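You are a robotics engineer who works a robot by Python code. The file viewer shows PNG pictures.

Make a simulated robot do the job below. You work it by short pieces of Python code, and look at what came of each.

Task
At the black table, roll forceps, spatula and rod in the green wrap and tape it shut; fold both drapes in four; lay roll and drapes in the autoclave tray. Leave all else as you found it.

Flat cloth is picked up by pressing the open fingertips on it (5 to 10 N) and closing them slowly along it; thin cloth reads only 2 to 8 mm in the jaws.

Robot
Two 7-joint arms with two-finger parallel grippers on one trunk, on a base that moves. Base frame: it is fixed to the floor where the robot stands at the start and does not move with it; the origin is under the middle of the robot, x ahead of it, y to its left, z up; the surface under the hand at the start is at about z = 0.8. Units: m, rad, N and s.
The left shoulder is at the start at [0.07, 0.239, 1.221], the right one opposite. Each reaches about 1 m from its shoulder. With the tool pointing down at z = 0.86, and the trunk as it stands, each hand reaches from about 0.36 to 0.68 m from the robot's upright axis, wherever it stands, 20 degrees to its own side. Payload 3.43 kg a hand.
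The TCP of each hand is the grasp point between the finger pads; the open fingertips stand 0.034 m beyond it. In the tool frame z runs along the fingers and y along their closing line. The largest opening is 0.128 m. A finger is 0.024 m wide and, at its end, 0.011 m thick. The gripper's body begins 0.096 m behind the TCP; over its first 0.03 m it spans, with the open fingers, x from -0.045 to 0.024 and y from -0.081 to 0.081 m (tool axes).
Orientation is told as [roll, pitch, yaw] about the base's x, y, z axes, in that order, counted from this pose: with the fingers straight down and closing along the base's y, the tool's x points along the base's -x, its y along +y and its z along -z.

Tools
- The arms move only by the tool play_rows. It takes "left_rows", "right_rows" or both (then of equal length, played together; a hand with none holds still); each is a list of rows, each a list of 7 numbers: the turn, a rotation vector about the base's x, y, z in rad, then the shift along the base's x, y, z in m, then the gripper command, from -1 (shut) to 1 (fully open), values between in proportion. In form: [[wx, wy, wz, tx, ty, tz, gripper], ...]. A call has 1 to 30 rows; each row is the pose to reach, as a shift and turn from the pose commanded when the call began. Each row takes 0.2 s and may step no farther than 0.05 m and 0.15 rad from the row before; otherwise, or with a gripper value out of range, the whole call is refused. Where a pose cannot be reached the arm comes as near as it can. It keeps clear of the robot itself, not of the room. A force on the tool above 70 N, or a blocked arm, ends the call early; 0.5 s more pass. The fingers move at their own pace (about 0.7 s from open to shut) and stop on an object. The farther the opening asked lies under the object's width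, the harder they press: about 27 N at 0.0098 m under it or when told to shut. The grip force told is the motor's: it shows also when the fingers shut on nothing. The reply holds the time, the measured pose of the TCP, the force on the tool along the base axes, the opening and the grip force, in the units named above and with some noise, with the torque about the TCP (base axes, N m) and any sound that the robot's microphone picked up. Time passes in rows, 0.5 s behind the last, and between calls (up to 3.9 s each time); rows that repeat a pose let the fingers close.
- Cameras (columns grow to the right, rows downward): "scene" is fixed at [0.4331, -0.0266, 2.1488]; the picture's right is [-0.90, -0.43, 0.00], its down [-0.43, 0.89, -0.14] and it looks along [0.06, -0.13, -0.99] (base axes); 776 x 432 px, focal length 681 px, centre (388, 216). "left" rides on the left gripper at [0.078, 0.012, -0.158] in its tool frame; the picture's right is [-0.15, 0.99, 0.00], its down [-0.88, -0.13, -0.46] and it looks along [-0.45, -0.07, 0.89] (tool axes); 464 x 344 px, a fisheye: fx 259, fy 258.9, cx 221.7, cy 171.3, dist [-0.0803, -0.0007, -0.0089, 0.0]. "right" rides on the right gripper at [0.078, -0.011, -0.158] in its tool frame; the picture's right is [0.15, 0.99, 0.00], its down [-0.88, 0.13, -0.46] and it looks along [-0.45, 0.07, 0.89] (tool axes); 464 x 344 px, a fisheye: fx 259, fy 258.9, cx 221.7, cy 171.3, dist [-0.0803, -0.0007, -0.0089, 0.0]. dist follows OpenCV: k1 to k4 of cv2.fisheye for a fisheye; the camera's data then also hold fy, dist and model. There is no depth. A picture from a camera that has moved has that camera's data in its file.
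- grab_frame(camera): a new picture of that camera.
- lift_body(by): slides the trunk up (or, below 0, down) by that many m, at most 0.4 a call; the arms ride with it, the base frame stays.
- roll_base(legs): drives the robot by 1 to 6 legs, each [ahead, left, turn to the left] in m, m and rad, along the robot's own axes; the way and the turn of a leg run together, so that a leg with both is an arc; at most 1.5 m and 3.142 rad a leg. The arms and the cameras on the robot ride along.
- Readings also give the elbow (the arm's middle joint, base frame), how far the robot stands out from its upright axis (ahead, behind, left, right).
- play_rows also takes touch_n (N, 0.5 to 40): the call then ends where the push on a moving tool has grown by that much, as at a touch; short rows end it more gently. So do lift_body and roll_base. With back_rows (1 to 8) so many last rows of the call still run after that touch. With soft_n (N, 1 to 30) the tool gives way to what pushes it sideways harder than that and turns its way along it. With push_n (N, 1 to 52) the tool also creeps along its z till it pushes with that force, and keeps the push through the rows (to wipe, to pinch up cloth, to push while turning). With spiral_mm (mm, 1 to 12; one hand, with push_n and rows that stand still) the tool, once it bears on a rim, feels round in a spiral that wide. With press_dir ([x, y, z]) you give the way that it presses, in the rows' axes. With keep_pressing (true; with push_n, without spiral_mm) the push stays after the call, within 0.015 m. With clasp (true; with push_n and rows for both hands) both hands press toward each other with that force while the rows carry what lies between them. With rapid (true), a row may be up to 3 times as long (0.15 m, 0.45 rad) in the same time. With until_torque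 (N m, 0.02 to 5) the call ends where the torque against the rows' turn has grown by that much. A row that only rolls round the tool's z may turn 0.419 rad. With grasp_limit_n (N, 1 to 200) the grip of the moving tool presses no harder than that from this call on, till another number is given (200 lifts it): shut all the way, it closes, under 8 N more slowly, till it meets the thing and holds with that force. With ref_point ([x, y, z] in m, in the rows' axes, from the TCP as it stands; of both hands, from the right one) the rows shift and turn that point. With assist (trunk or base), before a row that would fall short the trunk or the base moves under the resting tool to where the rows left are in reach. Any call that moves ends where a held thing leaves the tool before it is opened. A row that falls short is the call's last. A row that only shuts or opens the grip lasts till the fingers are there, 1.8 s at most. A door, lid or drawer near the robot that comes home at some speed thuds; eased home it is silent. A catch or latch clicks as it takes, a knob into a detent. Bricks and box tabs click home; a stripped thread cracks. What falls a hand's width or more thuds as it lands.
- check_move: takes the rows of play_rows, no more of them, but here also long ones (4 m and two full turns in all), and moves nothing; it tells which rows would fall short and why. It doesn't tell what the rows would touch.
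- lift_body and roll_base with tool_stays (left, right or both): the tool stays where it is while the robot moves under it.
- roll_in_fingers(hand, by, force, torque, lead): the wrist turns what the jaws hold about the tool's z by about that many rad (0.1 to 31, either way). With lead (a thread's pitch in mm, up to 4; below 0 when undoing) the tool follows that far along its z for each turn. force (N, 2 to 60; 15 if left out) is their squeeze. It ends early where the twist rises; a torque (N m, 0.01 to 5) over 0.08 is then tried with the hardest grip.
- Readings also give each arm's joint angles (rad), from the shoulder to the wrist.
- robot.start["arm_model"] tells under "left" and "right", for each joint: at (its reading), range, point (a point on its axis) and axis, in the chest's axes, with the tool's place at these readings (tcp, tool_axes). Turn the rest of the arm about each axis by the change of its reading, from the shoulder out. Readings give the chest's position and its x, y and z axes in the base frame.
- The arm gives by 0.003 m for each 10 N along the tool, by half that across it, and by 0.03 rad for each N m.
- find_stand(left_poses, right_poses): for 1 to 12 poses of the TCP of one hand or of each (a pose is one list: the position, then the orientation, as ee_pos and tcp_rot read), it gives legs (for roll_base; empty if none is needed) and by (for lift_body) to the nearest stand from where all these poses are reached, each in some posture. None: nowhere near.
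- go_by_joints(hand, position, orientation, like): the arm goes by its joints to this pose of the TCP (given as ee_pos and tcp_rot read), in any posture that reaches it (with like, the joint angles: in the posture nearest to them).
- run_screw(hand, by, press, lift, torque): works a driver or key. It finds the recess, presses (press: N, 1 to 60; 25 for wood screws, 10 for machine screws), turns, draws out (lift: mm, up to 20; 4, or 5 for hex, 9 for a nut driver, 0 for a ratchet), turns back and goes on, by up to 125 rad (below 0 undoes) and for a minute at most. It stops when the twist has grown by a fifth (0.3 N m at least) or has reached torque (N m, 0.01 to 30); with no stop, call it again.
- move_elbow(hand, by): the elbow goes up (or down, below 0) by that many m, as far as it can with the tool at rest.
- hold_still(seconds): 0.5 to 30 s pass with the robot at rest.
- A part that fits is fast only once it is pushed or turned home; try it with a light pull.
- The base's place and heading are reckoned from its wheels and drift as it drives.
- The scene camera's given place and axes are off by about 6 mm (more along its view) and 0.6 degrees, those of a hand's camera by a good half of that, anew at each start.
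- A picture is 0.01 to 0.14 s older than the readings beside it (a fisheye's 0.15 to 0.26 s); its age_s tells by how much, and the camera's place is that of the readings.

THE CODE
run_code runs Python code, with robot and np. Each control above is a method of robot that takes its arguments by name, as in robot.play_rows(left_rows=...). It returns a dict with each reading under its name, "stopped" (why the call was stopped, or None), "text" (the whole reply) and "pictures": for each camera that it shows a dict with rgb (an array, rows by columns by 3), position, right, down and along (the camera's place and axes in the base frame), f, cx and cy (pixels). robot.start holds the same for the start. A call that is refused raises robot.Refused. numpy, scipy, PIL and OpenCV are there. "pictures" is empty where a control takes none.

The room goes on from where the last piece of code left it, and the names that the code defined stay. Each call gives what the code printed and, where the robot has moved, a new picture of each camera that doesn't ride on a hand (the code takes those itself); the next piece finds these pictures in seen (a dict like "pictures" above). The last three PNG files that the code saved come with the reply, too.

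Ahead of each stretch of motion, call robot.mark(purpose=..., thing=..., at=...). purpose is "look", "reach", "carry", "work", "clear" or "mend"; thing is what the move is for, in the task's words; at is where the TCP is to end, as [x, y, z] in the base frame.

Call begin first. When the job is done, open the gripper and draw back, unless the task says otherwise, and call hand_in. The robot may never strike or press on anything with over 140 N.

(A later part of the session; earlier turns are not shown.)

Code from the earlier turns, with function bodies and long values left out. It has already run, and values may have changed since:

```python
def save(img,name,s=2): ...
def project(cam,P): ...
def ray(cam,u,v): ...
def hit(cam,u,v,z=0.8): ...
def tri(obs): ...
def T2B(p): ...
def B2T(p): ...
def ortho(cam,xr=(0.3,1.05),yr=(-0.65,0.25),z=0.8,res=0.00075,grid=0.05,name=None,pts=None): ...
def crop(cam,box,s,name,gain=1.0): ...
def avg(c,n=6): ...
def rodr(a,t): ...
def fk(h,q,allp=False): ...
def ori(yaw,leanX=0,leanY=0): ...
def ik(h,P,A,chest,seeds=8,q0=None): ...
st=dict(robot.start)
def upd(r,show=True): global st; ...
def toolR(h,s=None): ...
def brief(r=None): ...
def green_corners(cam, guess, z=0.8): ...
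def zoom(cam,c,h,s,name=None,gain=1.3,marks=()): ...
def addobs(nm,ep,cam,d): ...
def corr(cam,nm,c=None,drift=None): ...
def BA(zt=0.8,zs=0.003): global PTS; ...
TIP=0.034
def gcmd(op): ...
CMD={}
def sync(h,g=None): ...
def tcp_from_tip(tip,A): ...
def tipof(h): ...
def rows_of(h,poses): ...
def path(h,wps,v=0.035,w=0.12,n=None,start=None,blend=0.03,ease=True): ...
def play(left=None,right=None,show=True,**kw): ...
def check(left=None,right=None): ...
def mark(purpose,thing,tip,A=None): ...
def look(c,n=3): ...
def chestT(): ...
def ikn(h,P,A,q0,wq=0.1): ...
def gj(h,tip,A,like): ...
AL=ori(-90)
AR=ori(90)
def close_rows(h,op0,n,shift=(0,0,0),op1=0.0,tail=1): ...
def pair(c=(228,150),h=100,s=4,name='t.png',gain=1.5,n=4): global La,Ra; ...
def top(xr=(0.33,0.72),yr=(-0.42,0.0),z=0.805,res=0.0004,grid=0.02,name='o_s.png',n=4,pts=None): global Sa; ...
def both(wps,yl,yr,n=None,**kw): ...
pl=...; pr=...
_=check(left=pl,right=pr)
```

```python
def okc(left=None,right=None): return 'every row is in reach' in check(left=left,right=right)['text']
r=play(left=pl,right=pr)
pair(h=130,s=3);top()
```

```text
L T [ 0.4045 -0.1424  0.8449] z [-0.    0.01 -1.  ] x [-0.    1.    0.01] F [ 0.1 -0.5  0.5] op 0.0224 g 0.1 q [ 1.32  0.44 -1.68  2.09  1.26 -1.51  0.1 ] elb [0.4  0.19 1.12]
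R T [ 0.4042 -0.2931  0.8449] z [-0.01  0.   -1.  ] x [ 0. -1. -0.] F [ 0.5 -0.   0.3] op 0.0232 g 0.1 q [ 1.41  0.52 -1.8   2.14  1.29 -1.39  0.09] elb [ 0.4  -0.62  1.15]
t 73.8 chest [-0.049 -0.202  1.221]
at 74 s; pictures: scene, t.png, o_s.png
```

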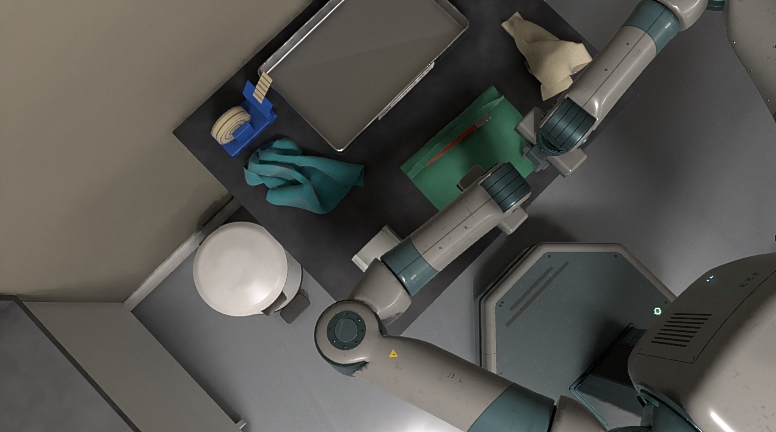

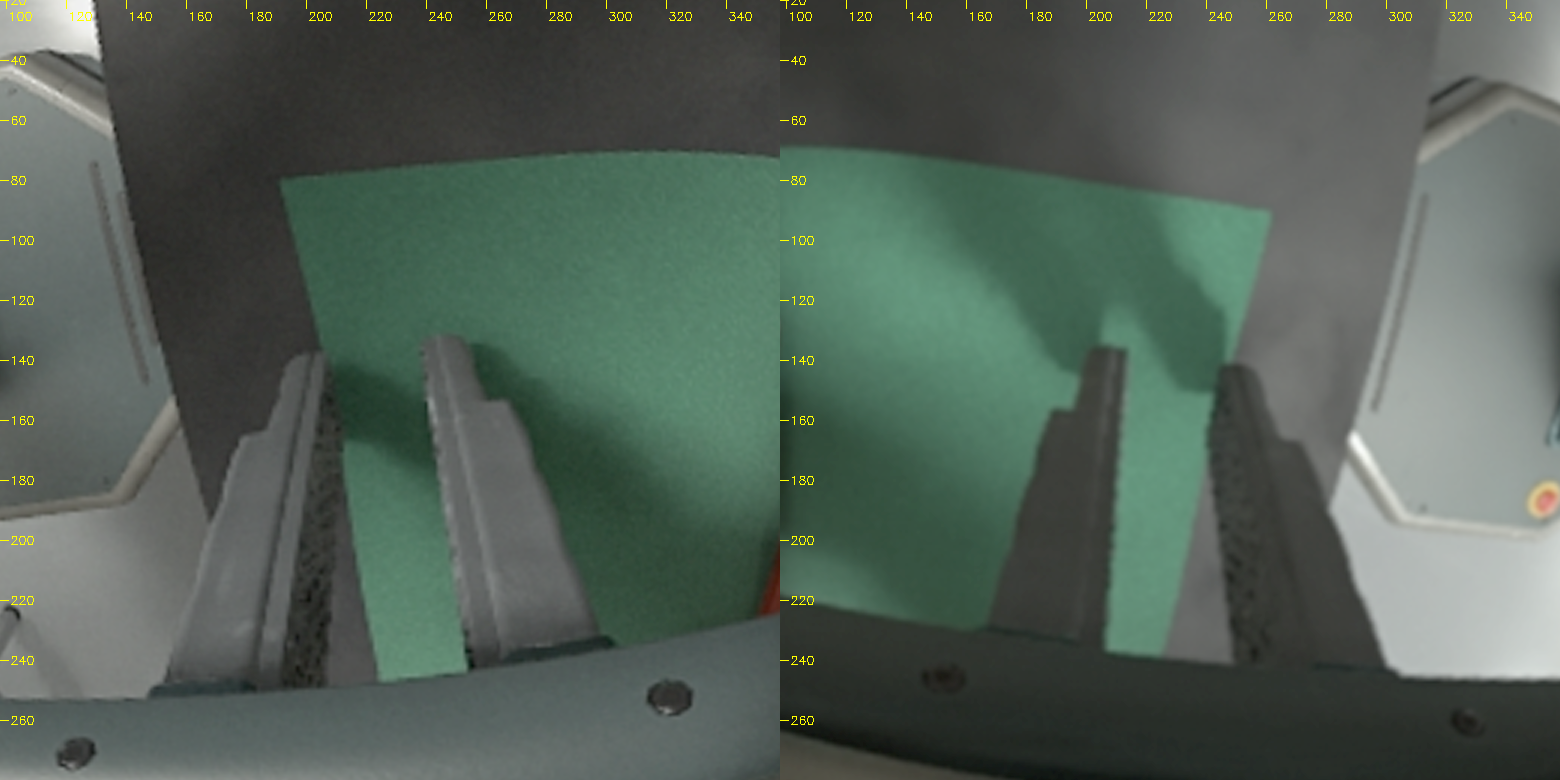

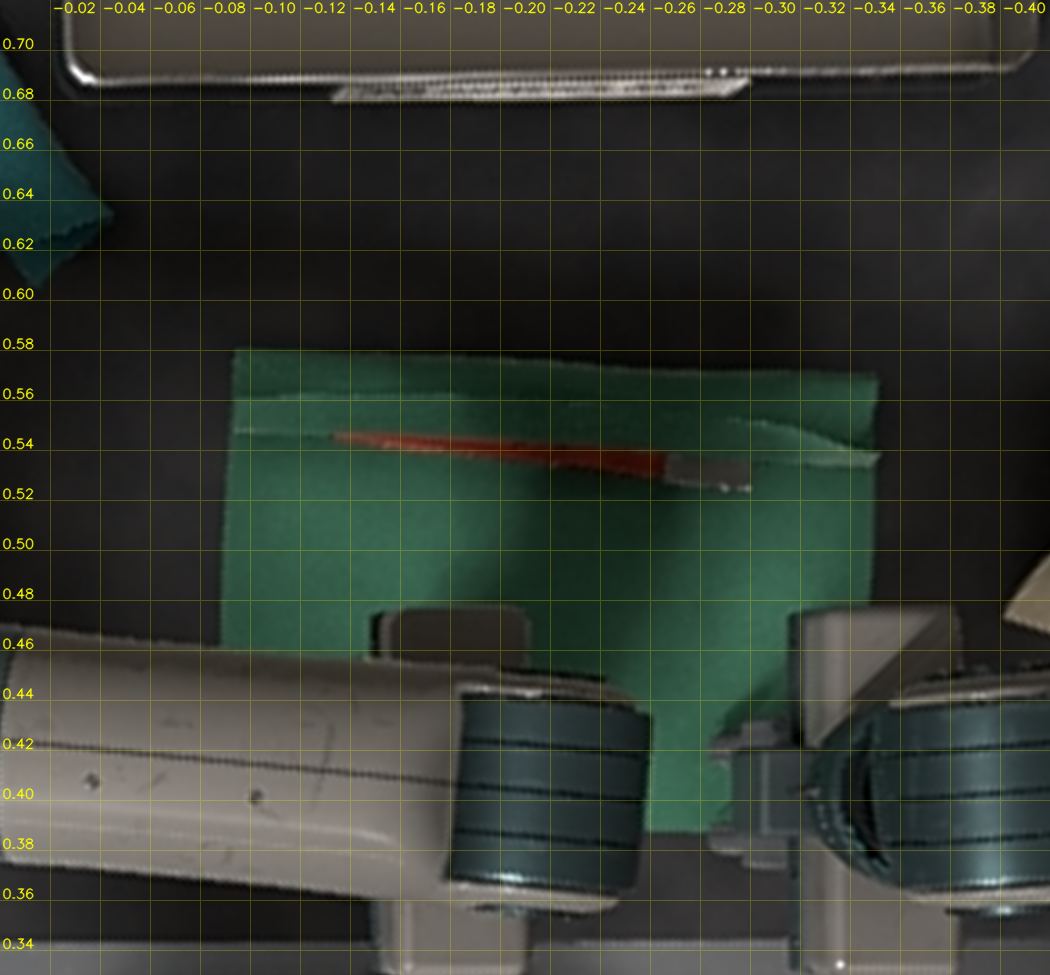

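```python
def pinch(hands,op,shift=None,n=7,force=6,zpre=0.8035):
    ps={}
    for h in hands:
        c=CMD[h];t=c['p']+c['A'][:,2]*TIP;t1=t.copy();t1[2]=zpre
        ps[h]=path(h,[(t1,None,gcmd(op))],v=0.006,ease=False,blend=0)
    m=max(len(p) for p in ps.values())
    for h in hands: ps[h]=ps[h]+[ps[h][-1]]*(m+3-len(ps[h]))
    r=play(**ps,push_n=force,show=False)
    print('pressed',{h:(tipof(h).round(4),st[h+'_contact_force']) for h in hands})
    r=play(**{h:close_rows(h,op,n,(0,0,0) if shift is None else shift[h]) for h in hands})
    for h in hands:
        sync(h);CMD[h]['p'][2]-=0.0003*max(st[h+'_contact_force'][2],0)
    return r
mark('work','green wrap',[0.405,-0.142,0.801])
r=pinch(['left','right'],0.023,dict(left=(0.005,0,0),right=(0.005,0,0)))
pair(h=100,s=4)
```

```text
pressed {'left': (array([ 0.4038, -0.1433,  0.801 ]), [-0.4, 0.7, 9.1]), 'right': (array([ 0.4038, -0.2926,  0.8011]), [-1.3, -1.0, 8.7])}
L T [ 0.4088 -0.1433  0.8351] z [-0. -0. -1.] x [-0.  1. -0.] F [-1.8 -0.6  7.4] op 0.0015 g 27.3 q [ 1.3   0.44 -1.68  2.06  1.25 -1.49  0.07] elb [0.4  0.19 1.11]
R T [ 0.4085 -0.2921  0.8352] z [-0.  0. -1.] x [ 0. -1. -0.] F [-1.4  0.7  6.9] op 0.0019 g 27.0 q [ 1.4   0.52 -1.8   2.11  1.27 -1.38  0.08] elb [ 0.4  -0.62  1.15]
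t 78.2 chest [-0.05  -0.203  1.221]
at 78 s; pictures: scene, t.png
```

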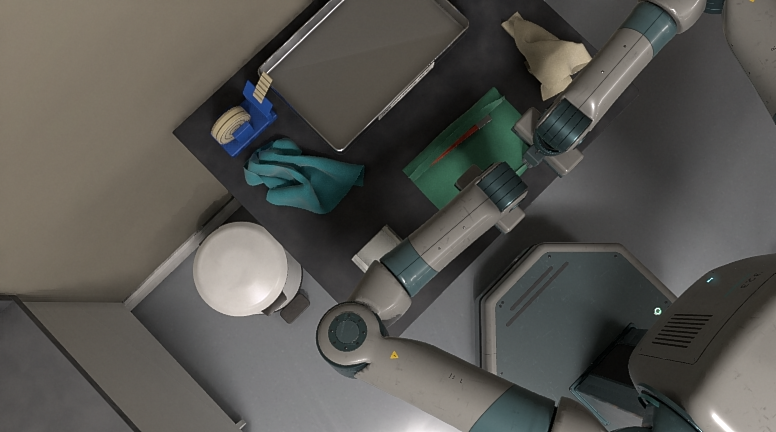

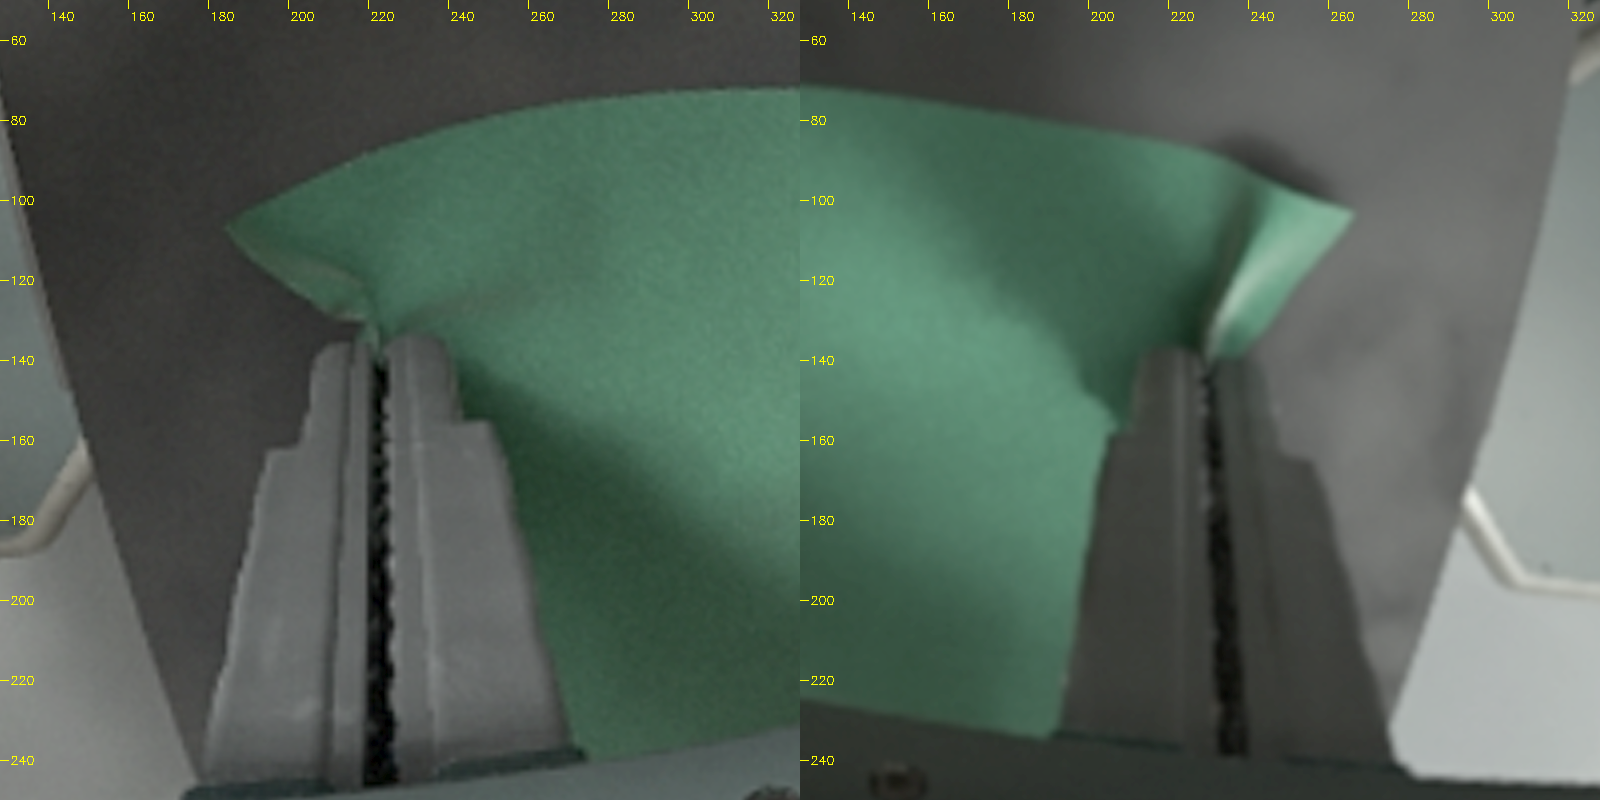

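```python
mark('work','green wrap',[0.645,-0.143,0.817])
pl,pr=both([(0.425,0.84,None,None),(0.48,0.882,None,None),(0.54,0.893,None,None),(0.60,0.868,None,None),(0.632,0.832,None,None),(0.645,0.817,None,None)],-0.1432,-0.2922,v=0.02,blend=0.015)
r=play(left=pl,right=pr)
pair(c=(228,150),h=130,s=3);top()
```

```text
L T [ 0.6458 -0.1432  0.8505] z [-0.  0. -1.] x [-0.  1.  0.] F [-0.4 -1.8  0.4] op 0.0015 g 26.7 q [ 1.37  0.25 -1.58  1.23  1.4  -1.44 -0.59] elb [0.43 0.12 1.14]
R T [ 0.6454 -0.2926  0.8507] z [-0.  0. -1.] x [ 0. -1. -0.] F [-0.2  2.  -0.1] op 0.0019 g 27.7 q [ 1.43  0.34 -1.7   1.29  1.49 -1.37 -0.59] elb [ 0.43 -0.55  1.16]
t 82.7 chest [-0.048 -0.203  1.221]
at 83 s; pictures: scene, t.png, o_s.png
```

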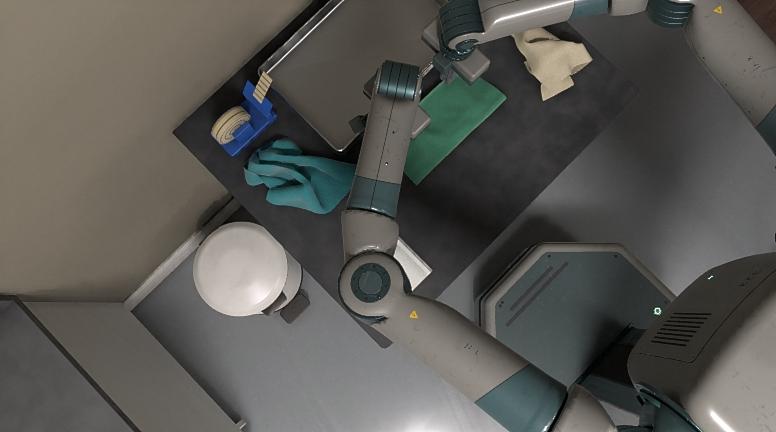

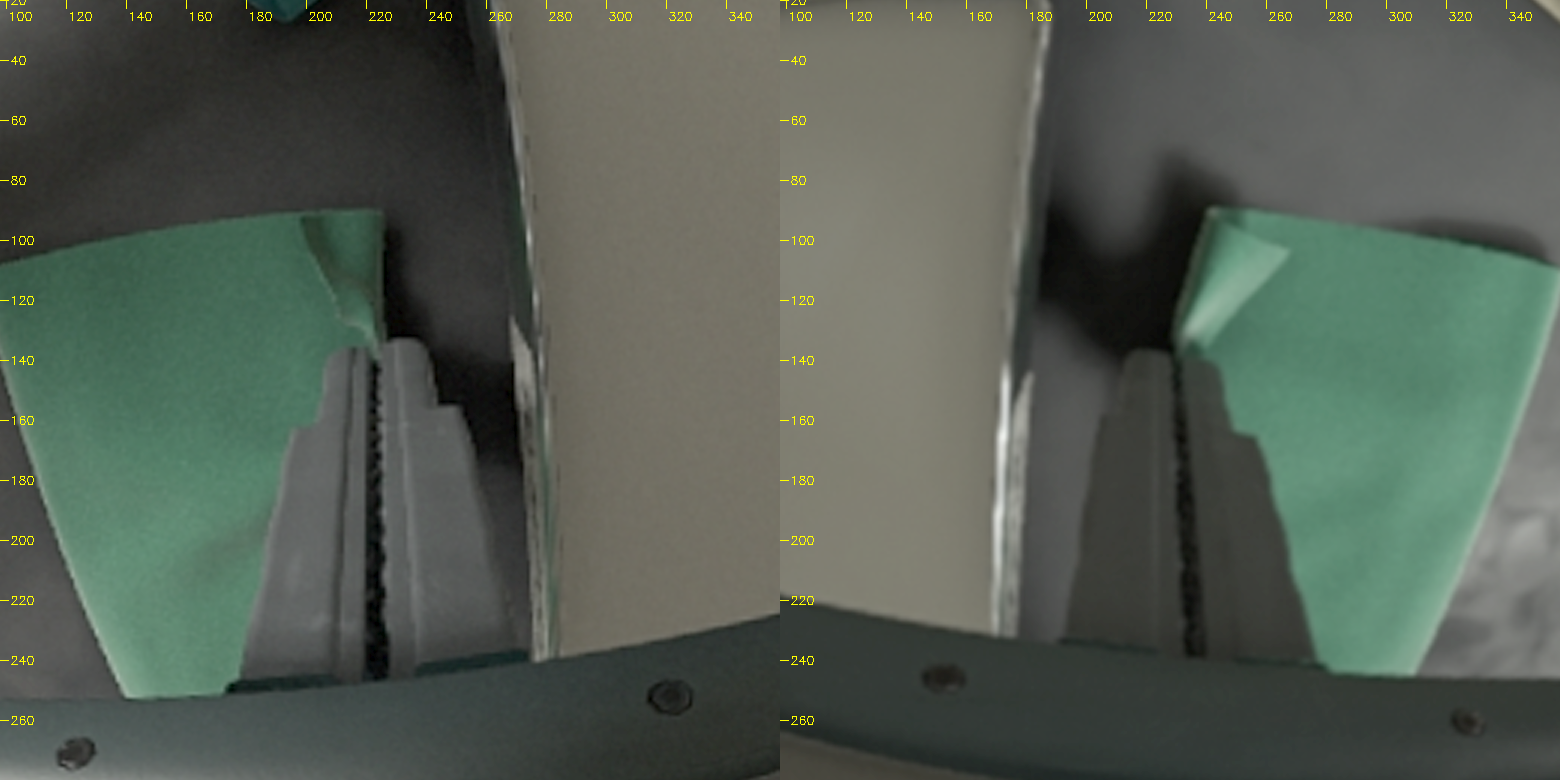

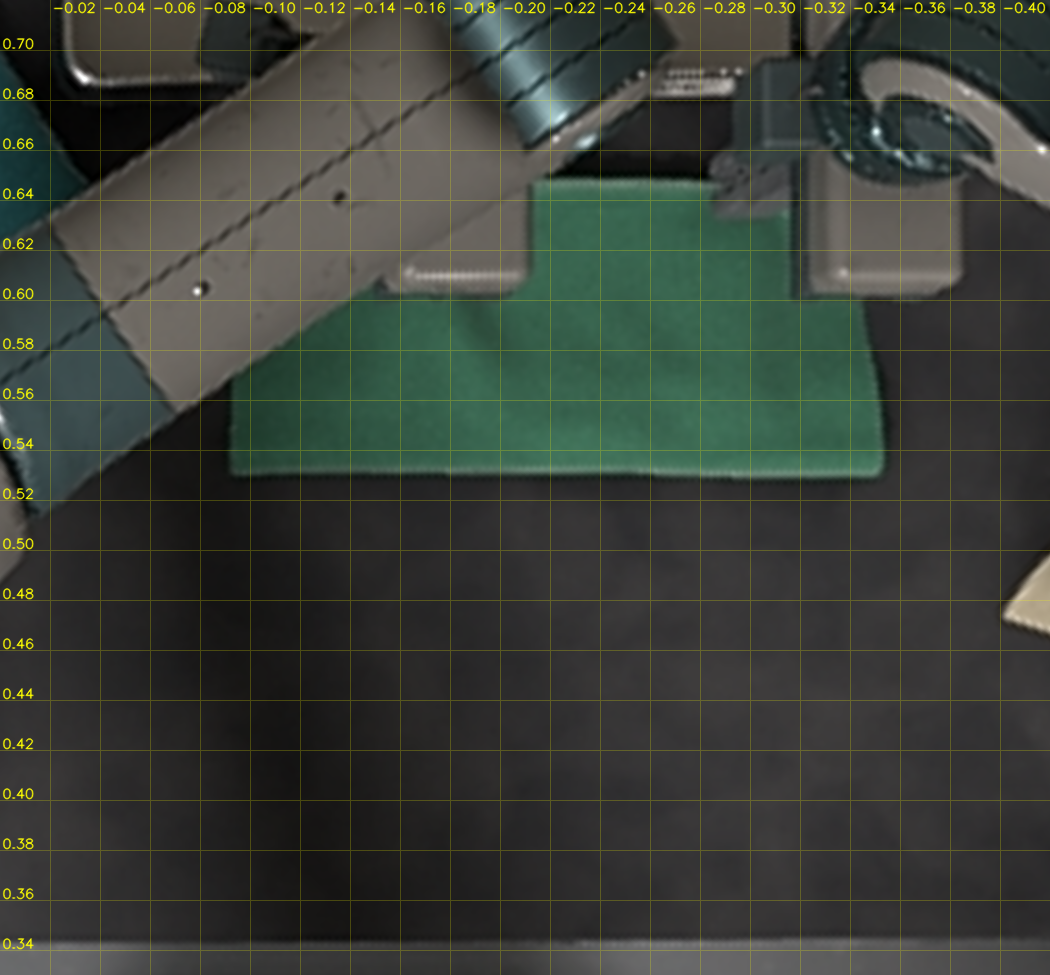

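```python
mark('work','green wrap',[0.656,-0.144,0.809])
pl,pr=both([(0.656,0.809,None,None)],-0.1445,-0.291,n=4,blend=0,ease=False)
for k in range(1,4):
    op=0.006*k
    pl.append((tcp_from_tip([0.657-op/2,-0.1445,0.809+0.001*k],AL),AL,gcmd(op)));pr.append((tcp_from_tip([0.657-op/2,-0.291,0.809+0.001*k],AR),AR,gcmd(op)))
r=play(left=pl,right=pr,show=False)
mark('reach','roll',[0.557,-0.147,0.83])
pl,pr=both([(0.648,0.842,None,None),(0.558,0.842,None,gcmd(0.066)),(0.558,0.832,None,None)],-0.147,-0.286,v=0.022,blend=0.012)
if okc(pl,pr): r=play(left=pl,right=pr)
pair(c=(228,150),h=130,s=3);top()
```

```text
check: every row is in reach
L T [ 0.5586 -0.1465  0.8654] z [-0.  0. -1.] x [0. 1. 0.] F [-0.2 -0.5  0.2] op 0.0657 g 0.1 q [ 1.38  0.36 -1.6   1.6   1.38 -1.48 -0.32] elb [0.42 0.16 1.14]
R T [ 0.5588 -0.2869  0.8656] z [-0. -0. -1.] x [ 0. -1.  0.] F [-0.3 -0.  -0.1] op 0.0657 g 0.1 q [ 1.47  0.43 -1.74  1.65  1.46 -1.37 -0.32] elb [ 0.42 -0.59  1.18]
t 87.5 chest [-0.048 -0.203  1.22 ]
at 88 s; pictures: scene, t.png, o_s.png
```

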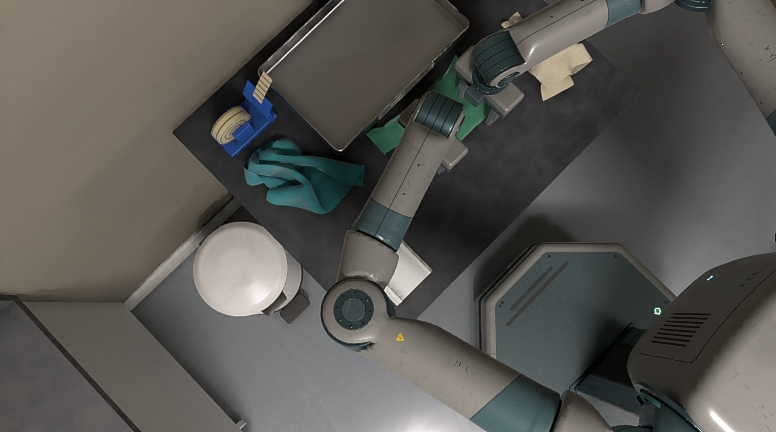

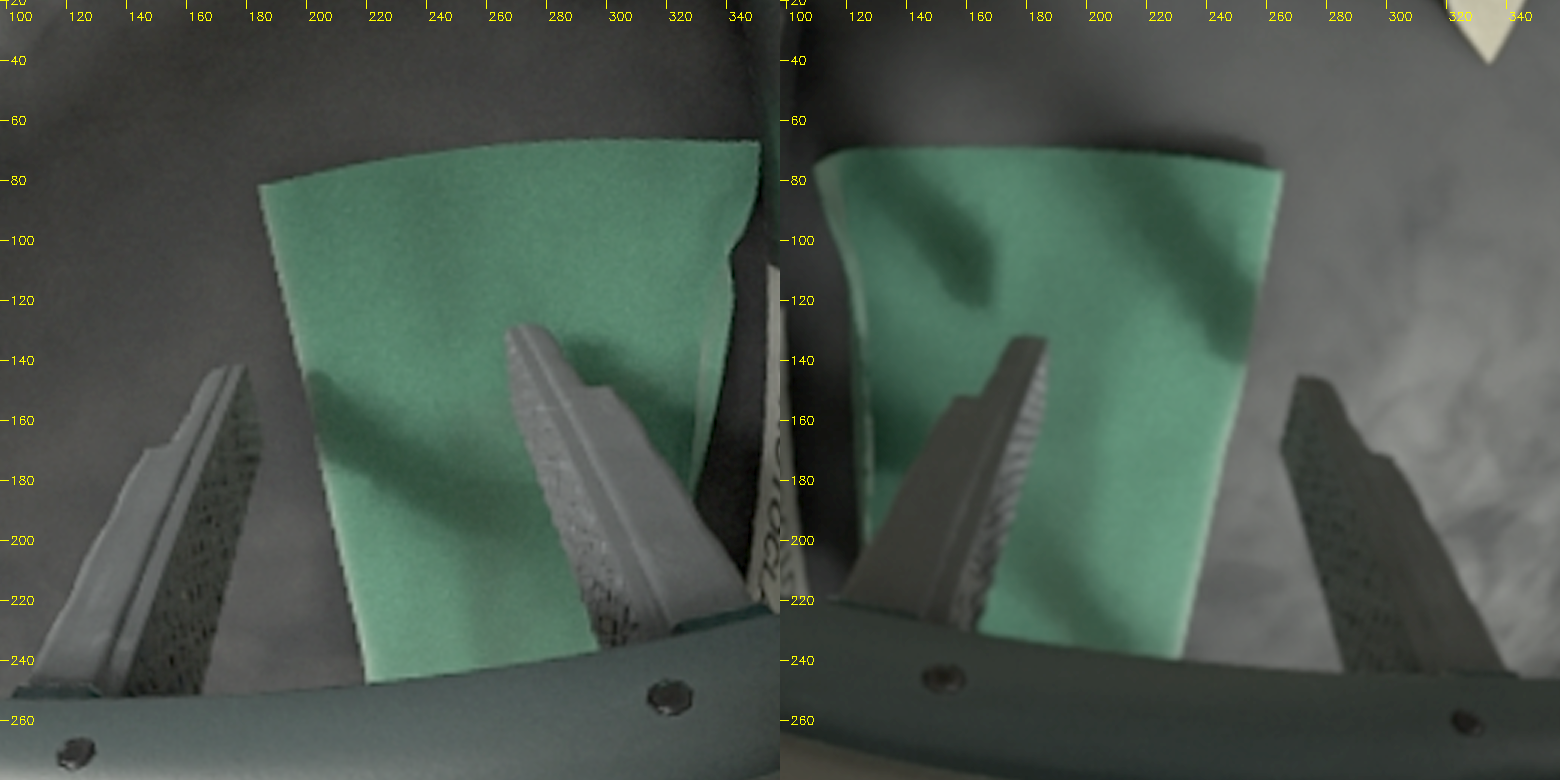

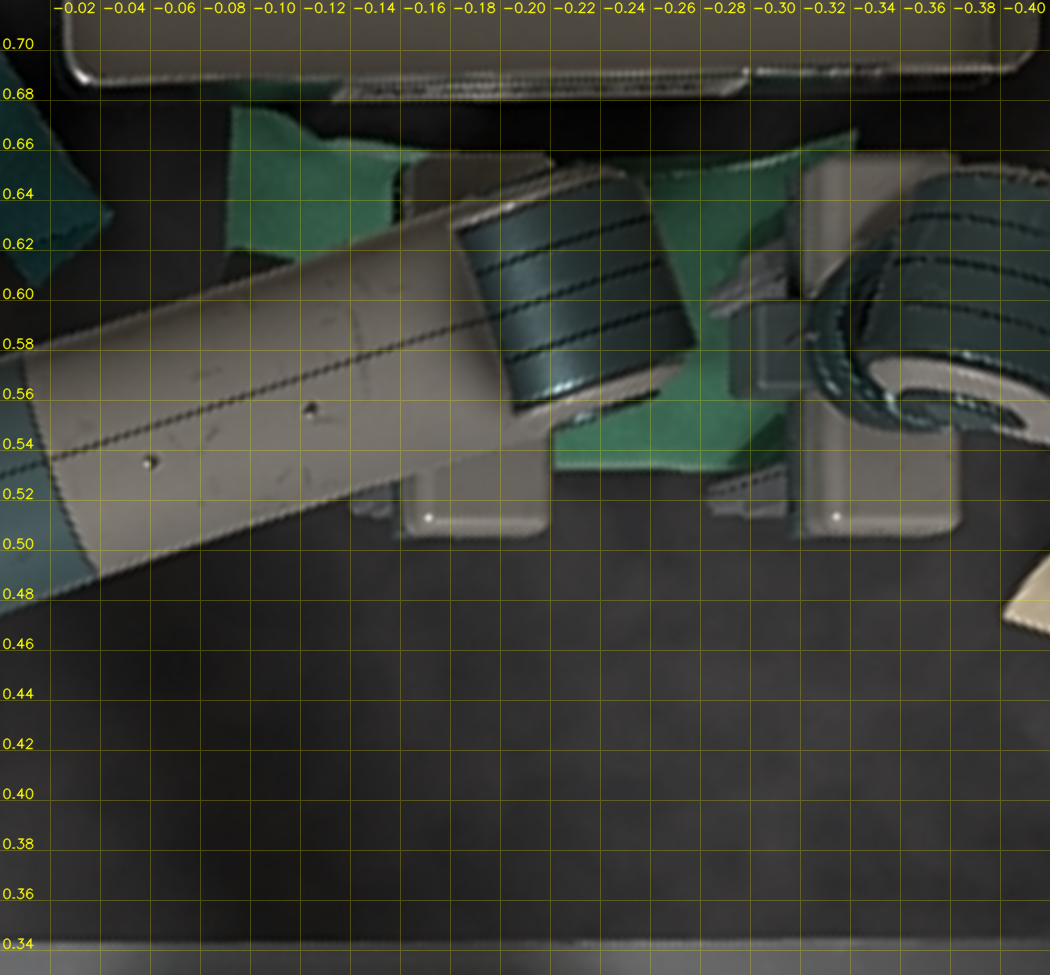

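```python
mark('work','roll',[0.553,-0.147,0.803])
pl,pr=both([(0.554,0.8032,None,None)],-0.147,-0.2865,v=0.008,blend=0.0)
r=play(left=pl,right=pr)
pl=close_rows('left',0.066,8,(-0.002,0,0),op1=0.018);pr=close_rows('right',0.066,8,(-0.002,0,0),op1=0.018)
r=play(left=pl,right=pr)
pair(c=(228,150),h=100,s=4);top()
```

```text
L T [ 0.5544 -0.1465  0.8369] z [-0.  0. -1.] x [0. 1. 0.] F [0.2 0.1 1.2] op 0.0657 g 0.1 q [ 1.35  0.35 -1.63  1.59  1.35 -1.44 -0.32] elb [0.42 0.16 1.13]
R T [ 0.5541 -0.2873  0.8368] z [-0. -0. -1.] x [ 0. -1.  0.] F [-0.3 -0.1 -0.1] op 0.0657 g 0.0 q [ 1.43  0.43 -1.75  1.64  1.42 -1.34 -0.32] elb [ 0.42 -0.59  1.16]
t 89.8 chest [-0.048 -0.203  1.221]
L T [ 0.5527 -0.1468  0.8373] z [ 0.  0. -1.] x [-0.01  1.    0.  ] F [ 2.2 -2.1  2.4] op 0.0274 g 24.6 q [ 1.35  0.36 -1.63  1.6   1.35 -1.44 -0.3 ] elb [0.42 0.16 1.13]
R T [ 0.5525 -0.2866  0.8371] z [-0.01 -0.   -1.  ] x [-0. -1.  0.] F [0.9 1.1 0.4] op 0.0346 g 26.1 q [ 1.42  0.43 -1.75  1.64  1.42 -1.35 -0.31] elb [ 0.42 -0.59  1.16]
t 92.4 chest [-0.048 -0.203  1.221]
at 98 s; pictures: scene, t.png, o_s.png
```

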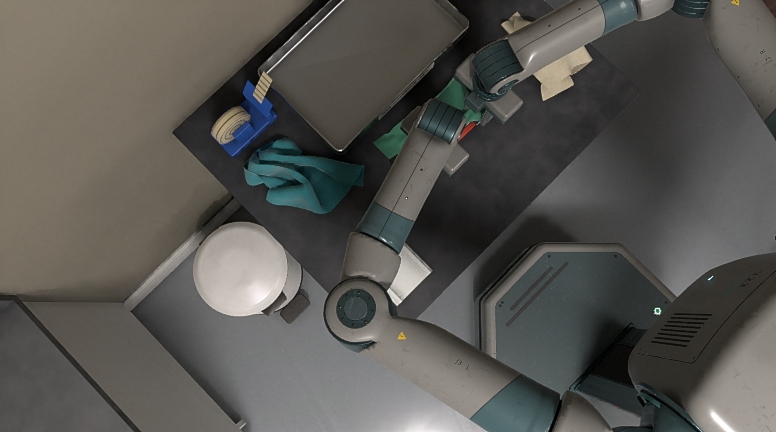

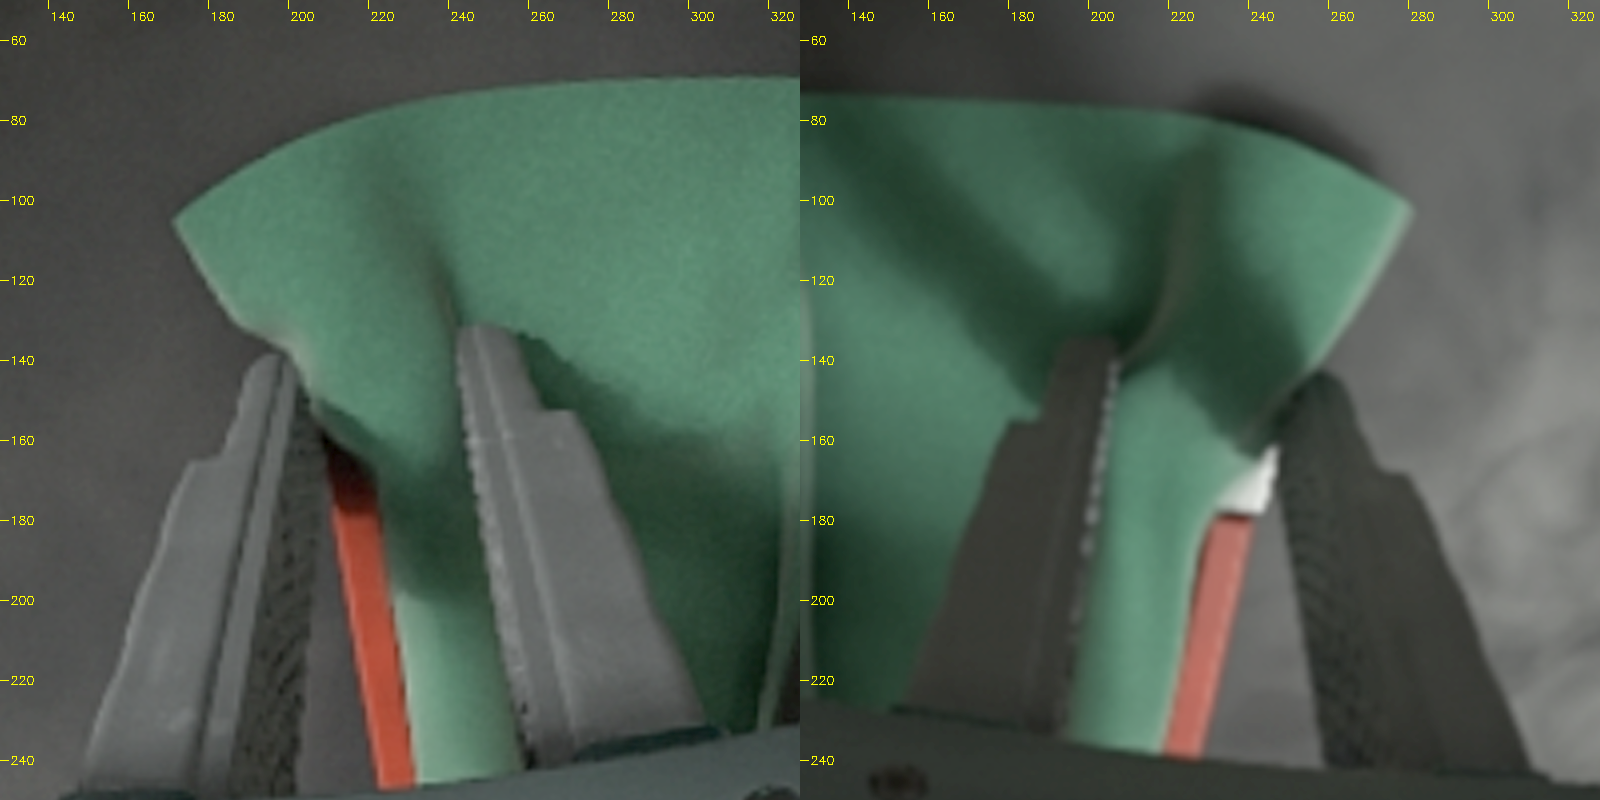

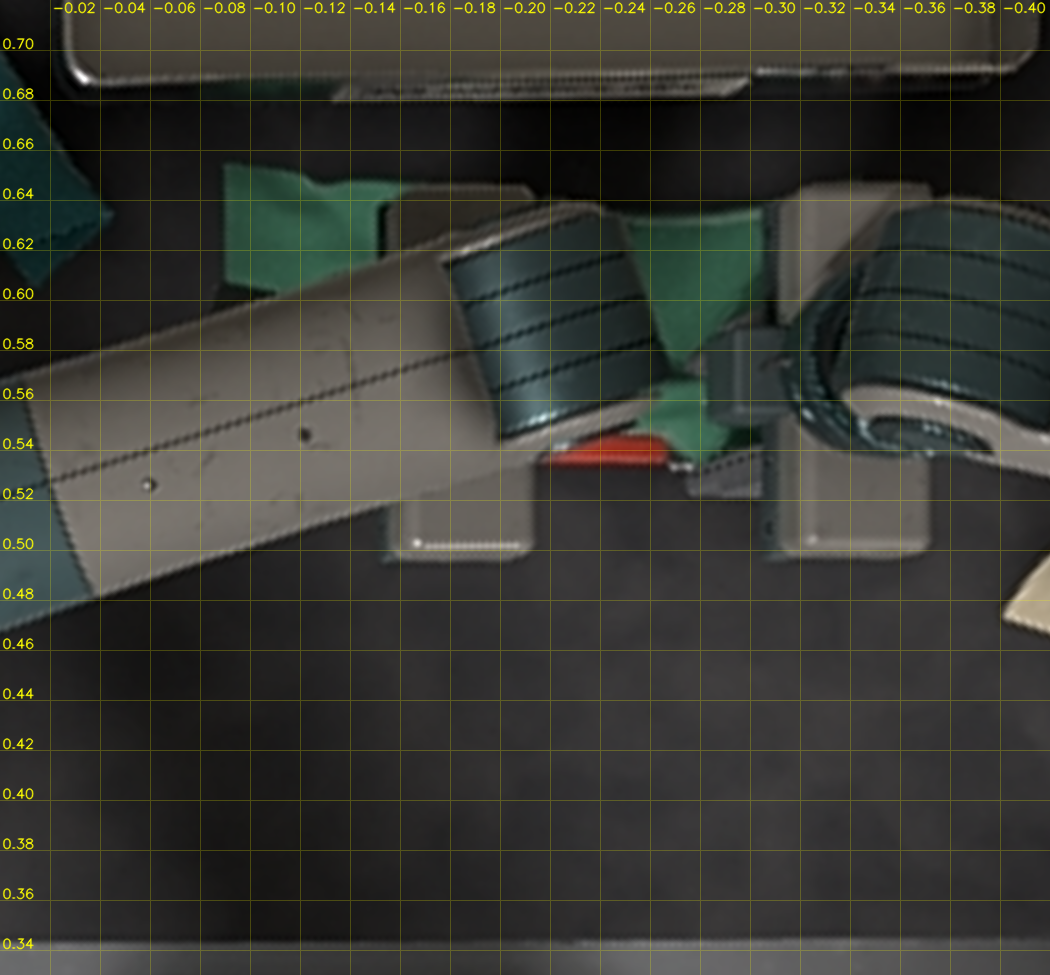

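```python
mark('mend','roll',[0.553,-0.147,0.804])
pl=close_rows('left',0.028,5,(0,0,0.001),op1=0.05,tail=0);pr=close_rows('right',0.035,5,(0,0,0.001),op1=0.054,tail=0)
r=play(left=pl,right=pr)
pair(c=(228,165),h=100,s=4);top(xr=(0.45,0.70),yr=(-0.38,-0.05),res=0.0003)
```

```text
L T [ 0.5531 -0.146   0.8373] z [-0.    0.01 -1.  ] x [0.   1.   0.01] F [ 0.  -0.1  0.5] op 0.0505 g 0.1 q [ 1.35  0.35 -1.63  1.6   1.35 -1.44 -0.32] elb [0.42 0.16 1.13]
R T [ 0.5523 -0.2869  0.8378] z [ 0. -0. -1.] x [ 0. -1.  0.] F [-0.5  0.2 -0.4] op 0.0536 g 0.1 q [ 1.43  0.43 -1.75  1.66  1.41 -1.34 -0.31] elb [ 0.42 -0.59  1.16]
t 101.3 chest [-0.048 -0.202  1.221]
at 101 s; pictures: scene, t.png, o_s.png
```

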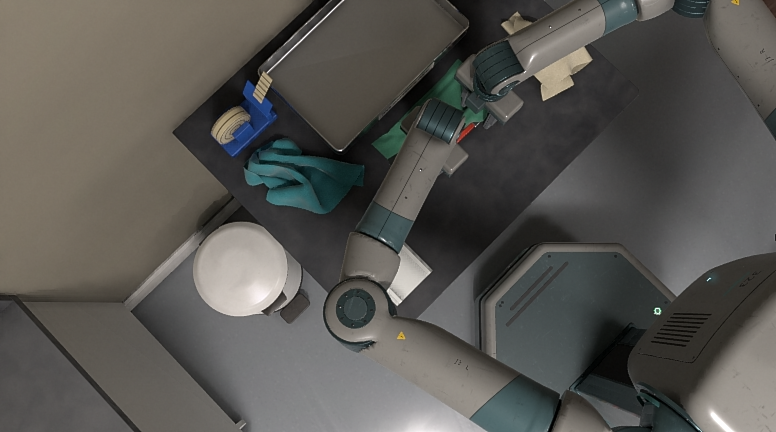

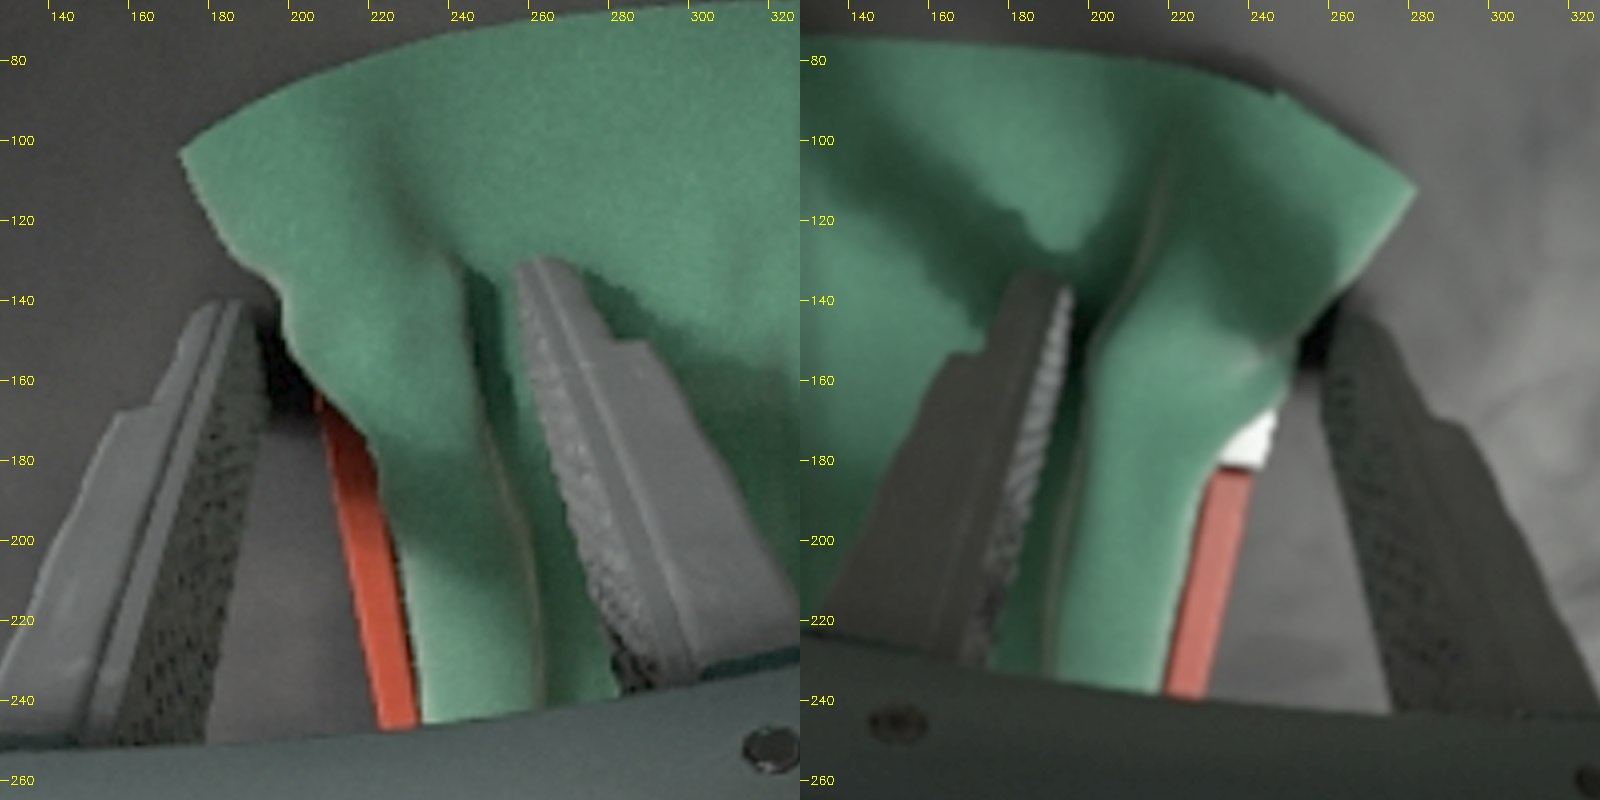

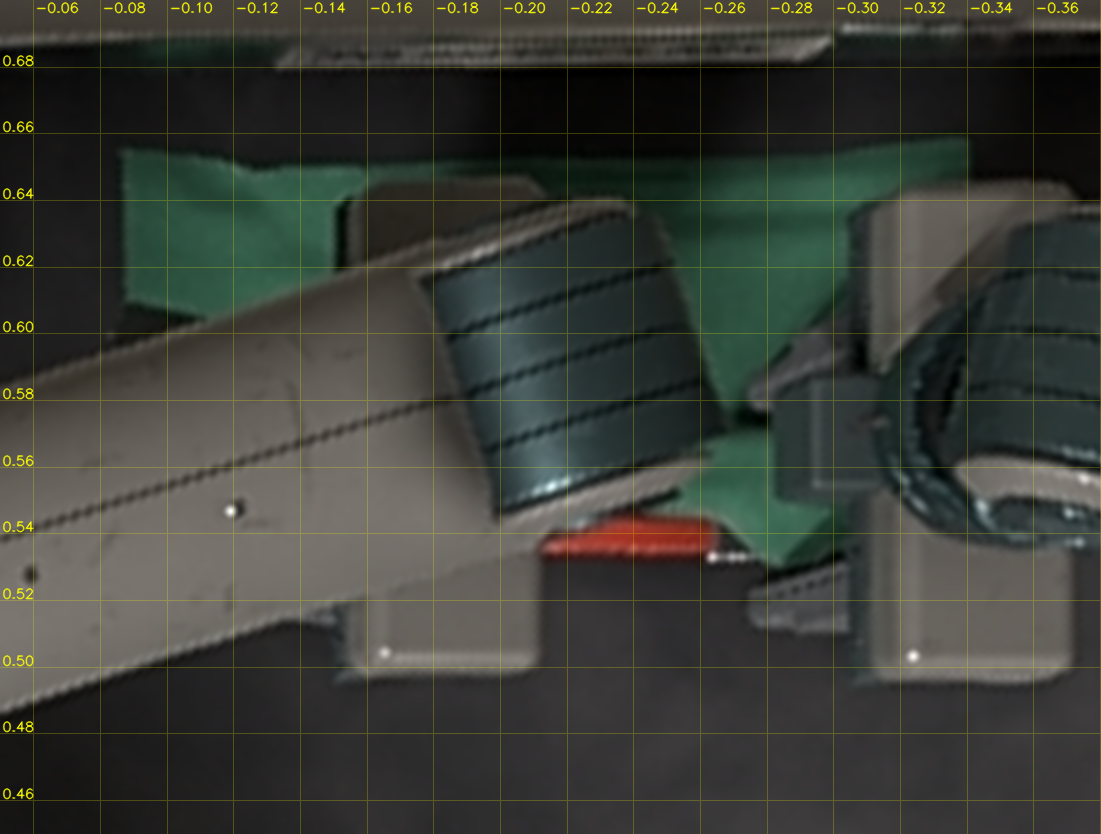

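```python
mark('mend','green wrap',[0.635,-0.145,0.812])
pl,pr=both([(0.553,0.845,None,None),(0.635,0.845,None,gcmd(0.023)),(0.635,0.82,None,None)],-0.145,-0.289,v=0.02,blend=0.012)
r=play(left=pl,right=pr)
pair(c=(228,150),h=130,s=3);top(xr=(0.45,0.70),yr=(-0.38,-0.05),res=0.0003)
```

```text
L T [ 0.6359 -0.1443  0.853 ] z [-0.    0.01 -1.  ] x [0. 1. 0.] F [ 0.2 -0.3  0.6] op 0.0236 g 0.0 q [ 1.37  0.26 -1.58  1.27  1.4  -1.46 -0.56] elb [0.43 0.12 1.14]
R T [ 0.6353 -0.2897  0.8527] z [-0.   -0.01 -1.  ] x [ 0. -1.  0.] F [-0.2  0.2  0. ] op 0.0224 g 0.0 q [ 1.44  0.34 -1.71  1.33  1.49 -1.37 -0.55] elb [ 0.43 -0.55  1.16]
t 103.8 chest [-0.048 -0.203  1.222]
at 104 s; pictures: scene, t.png, o_s.png
```

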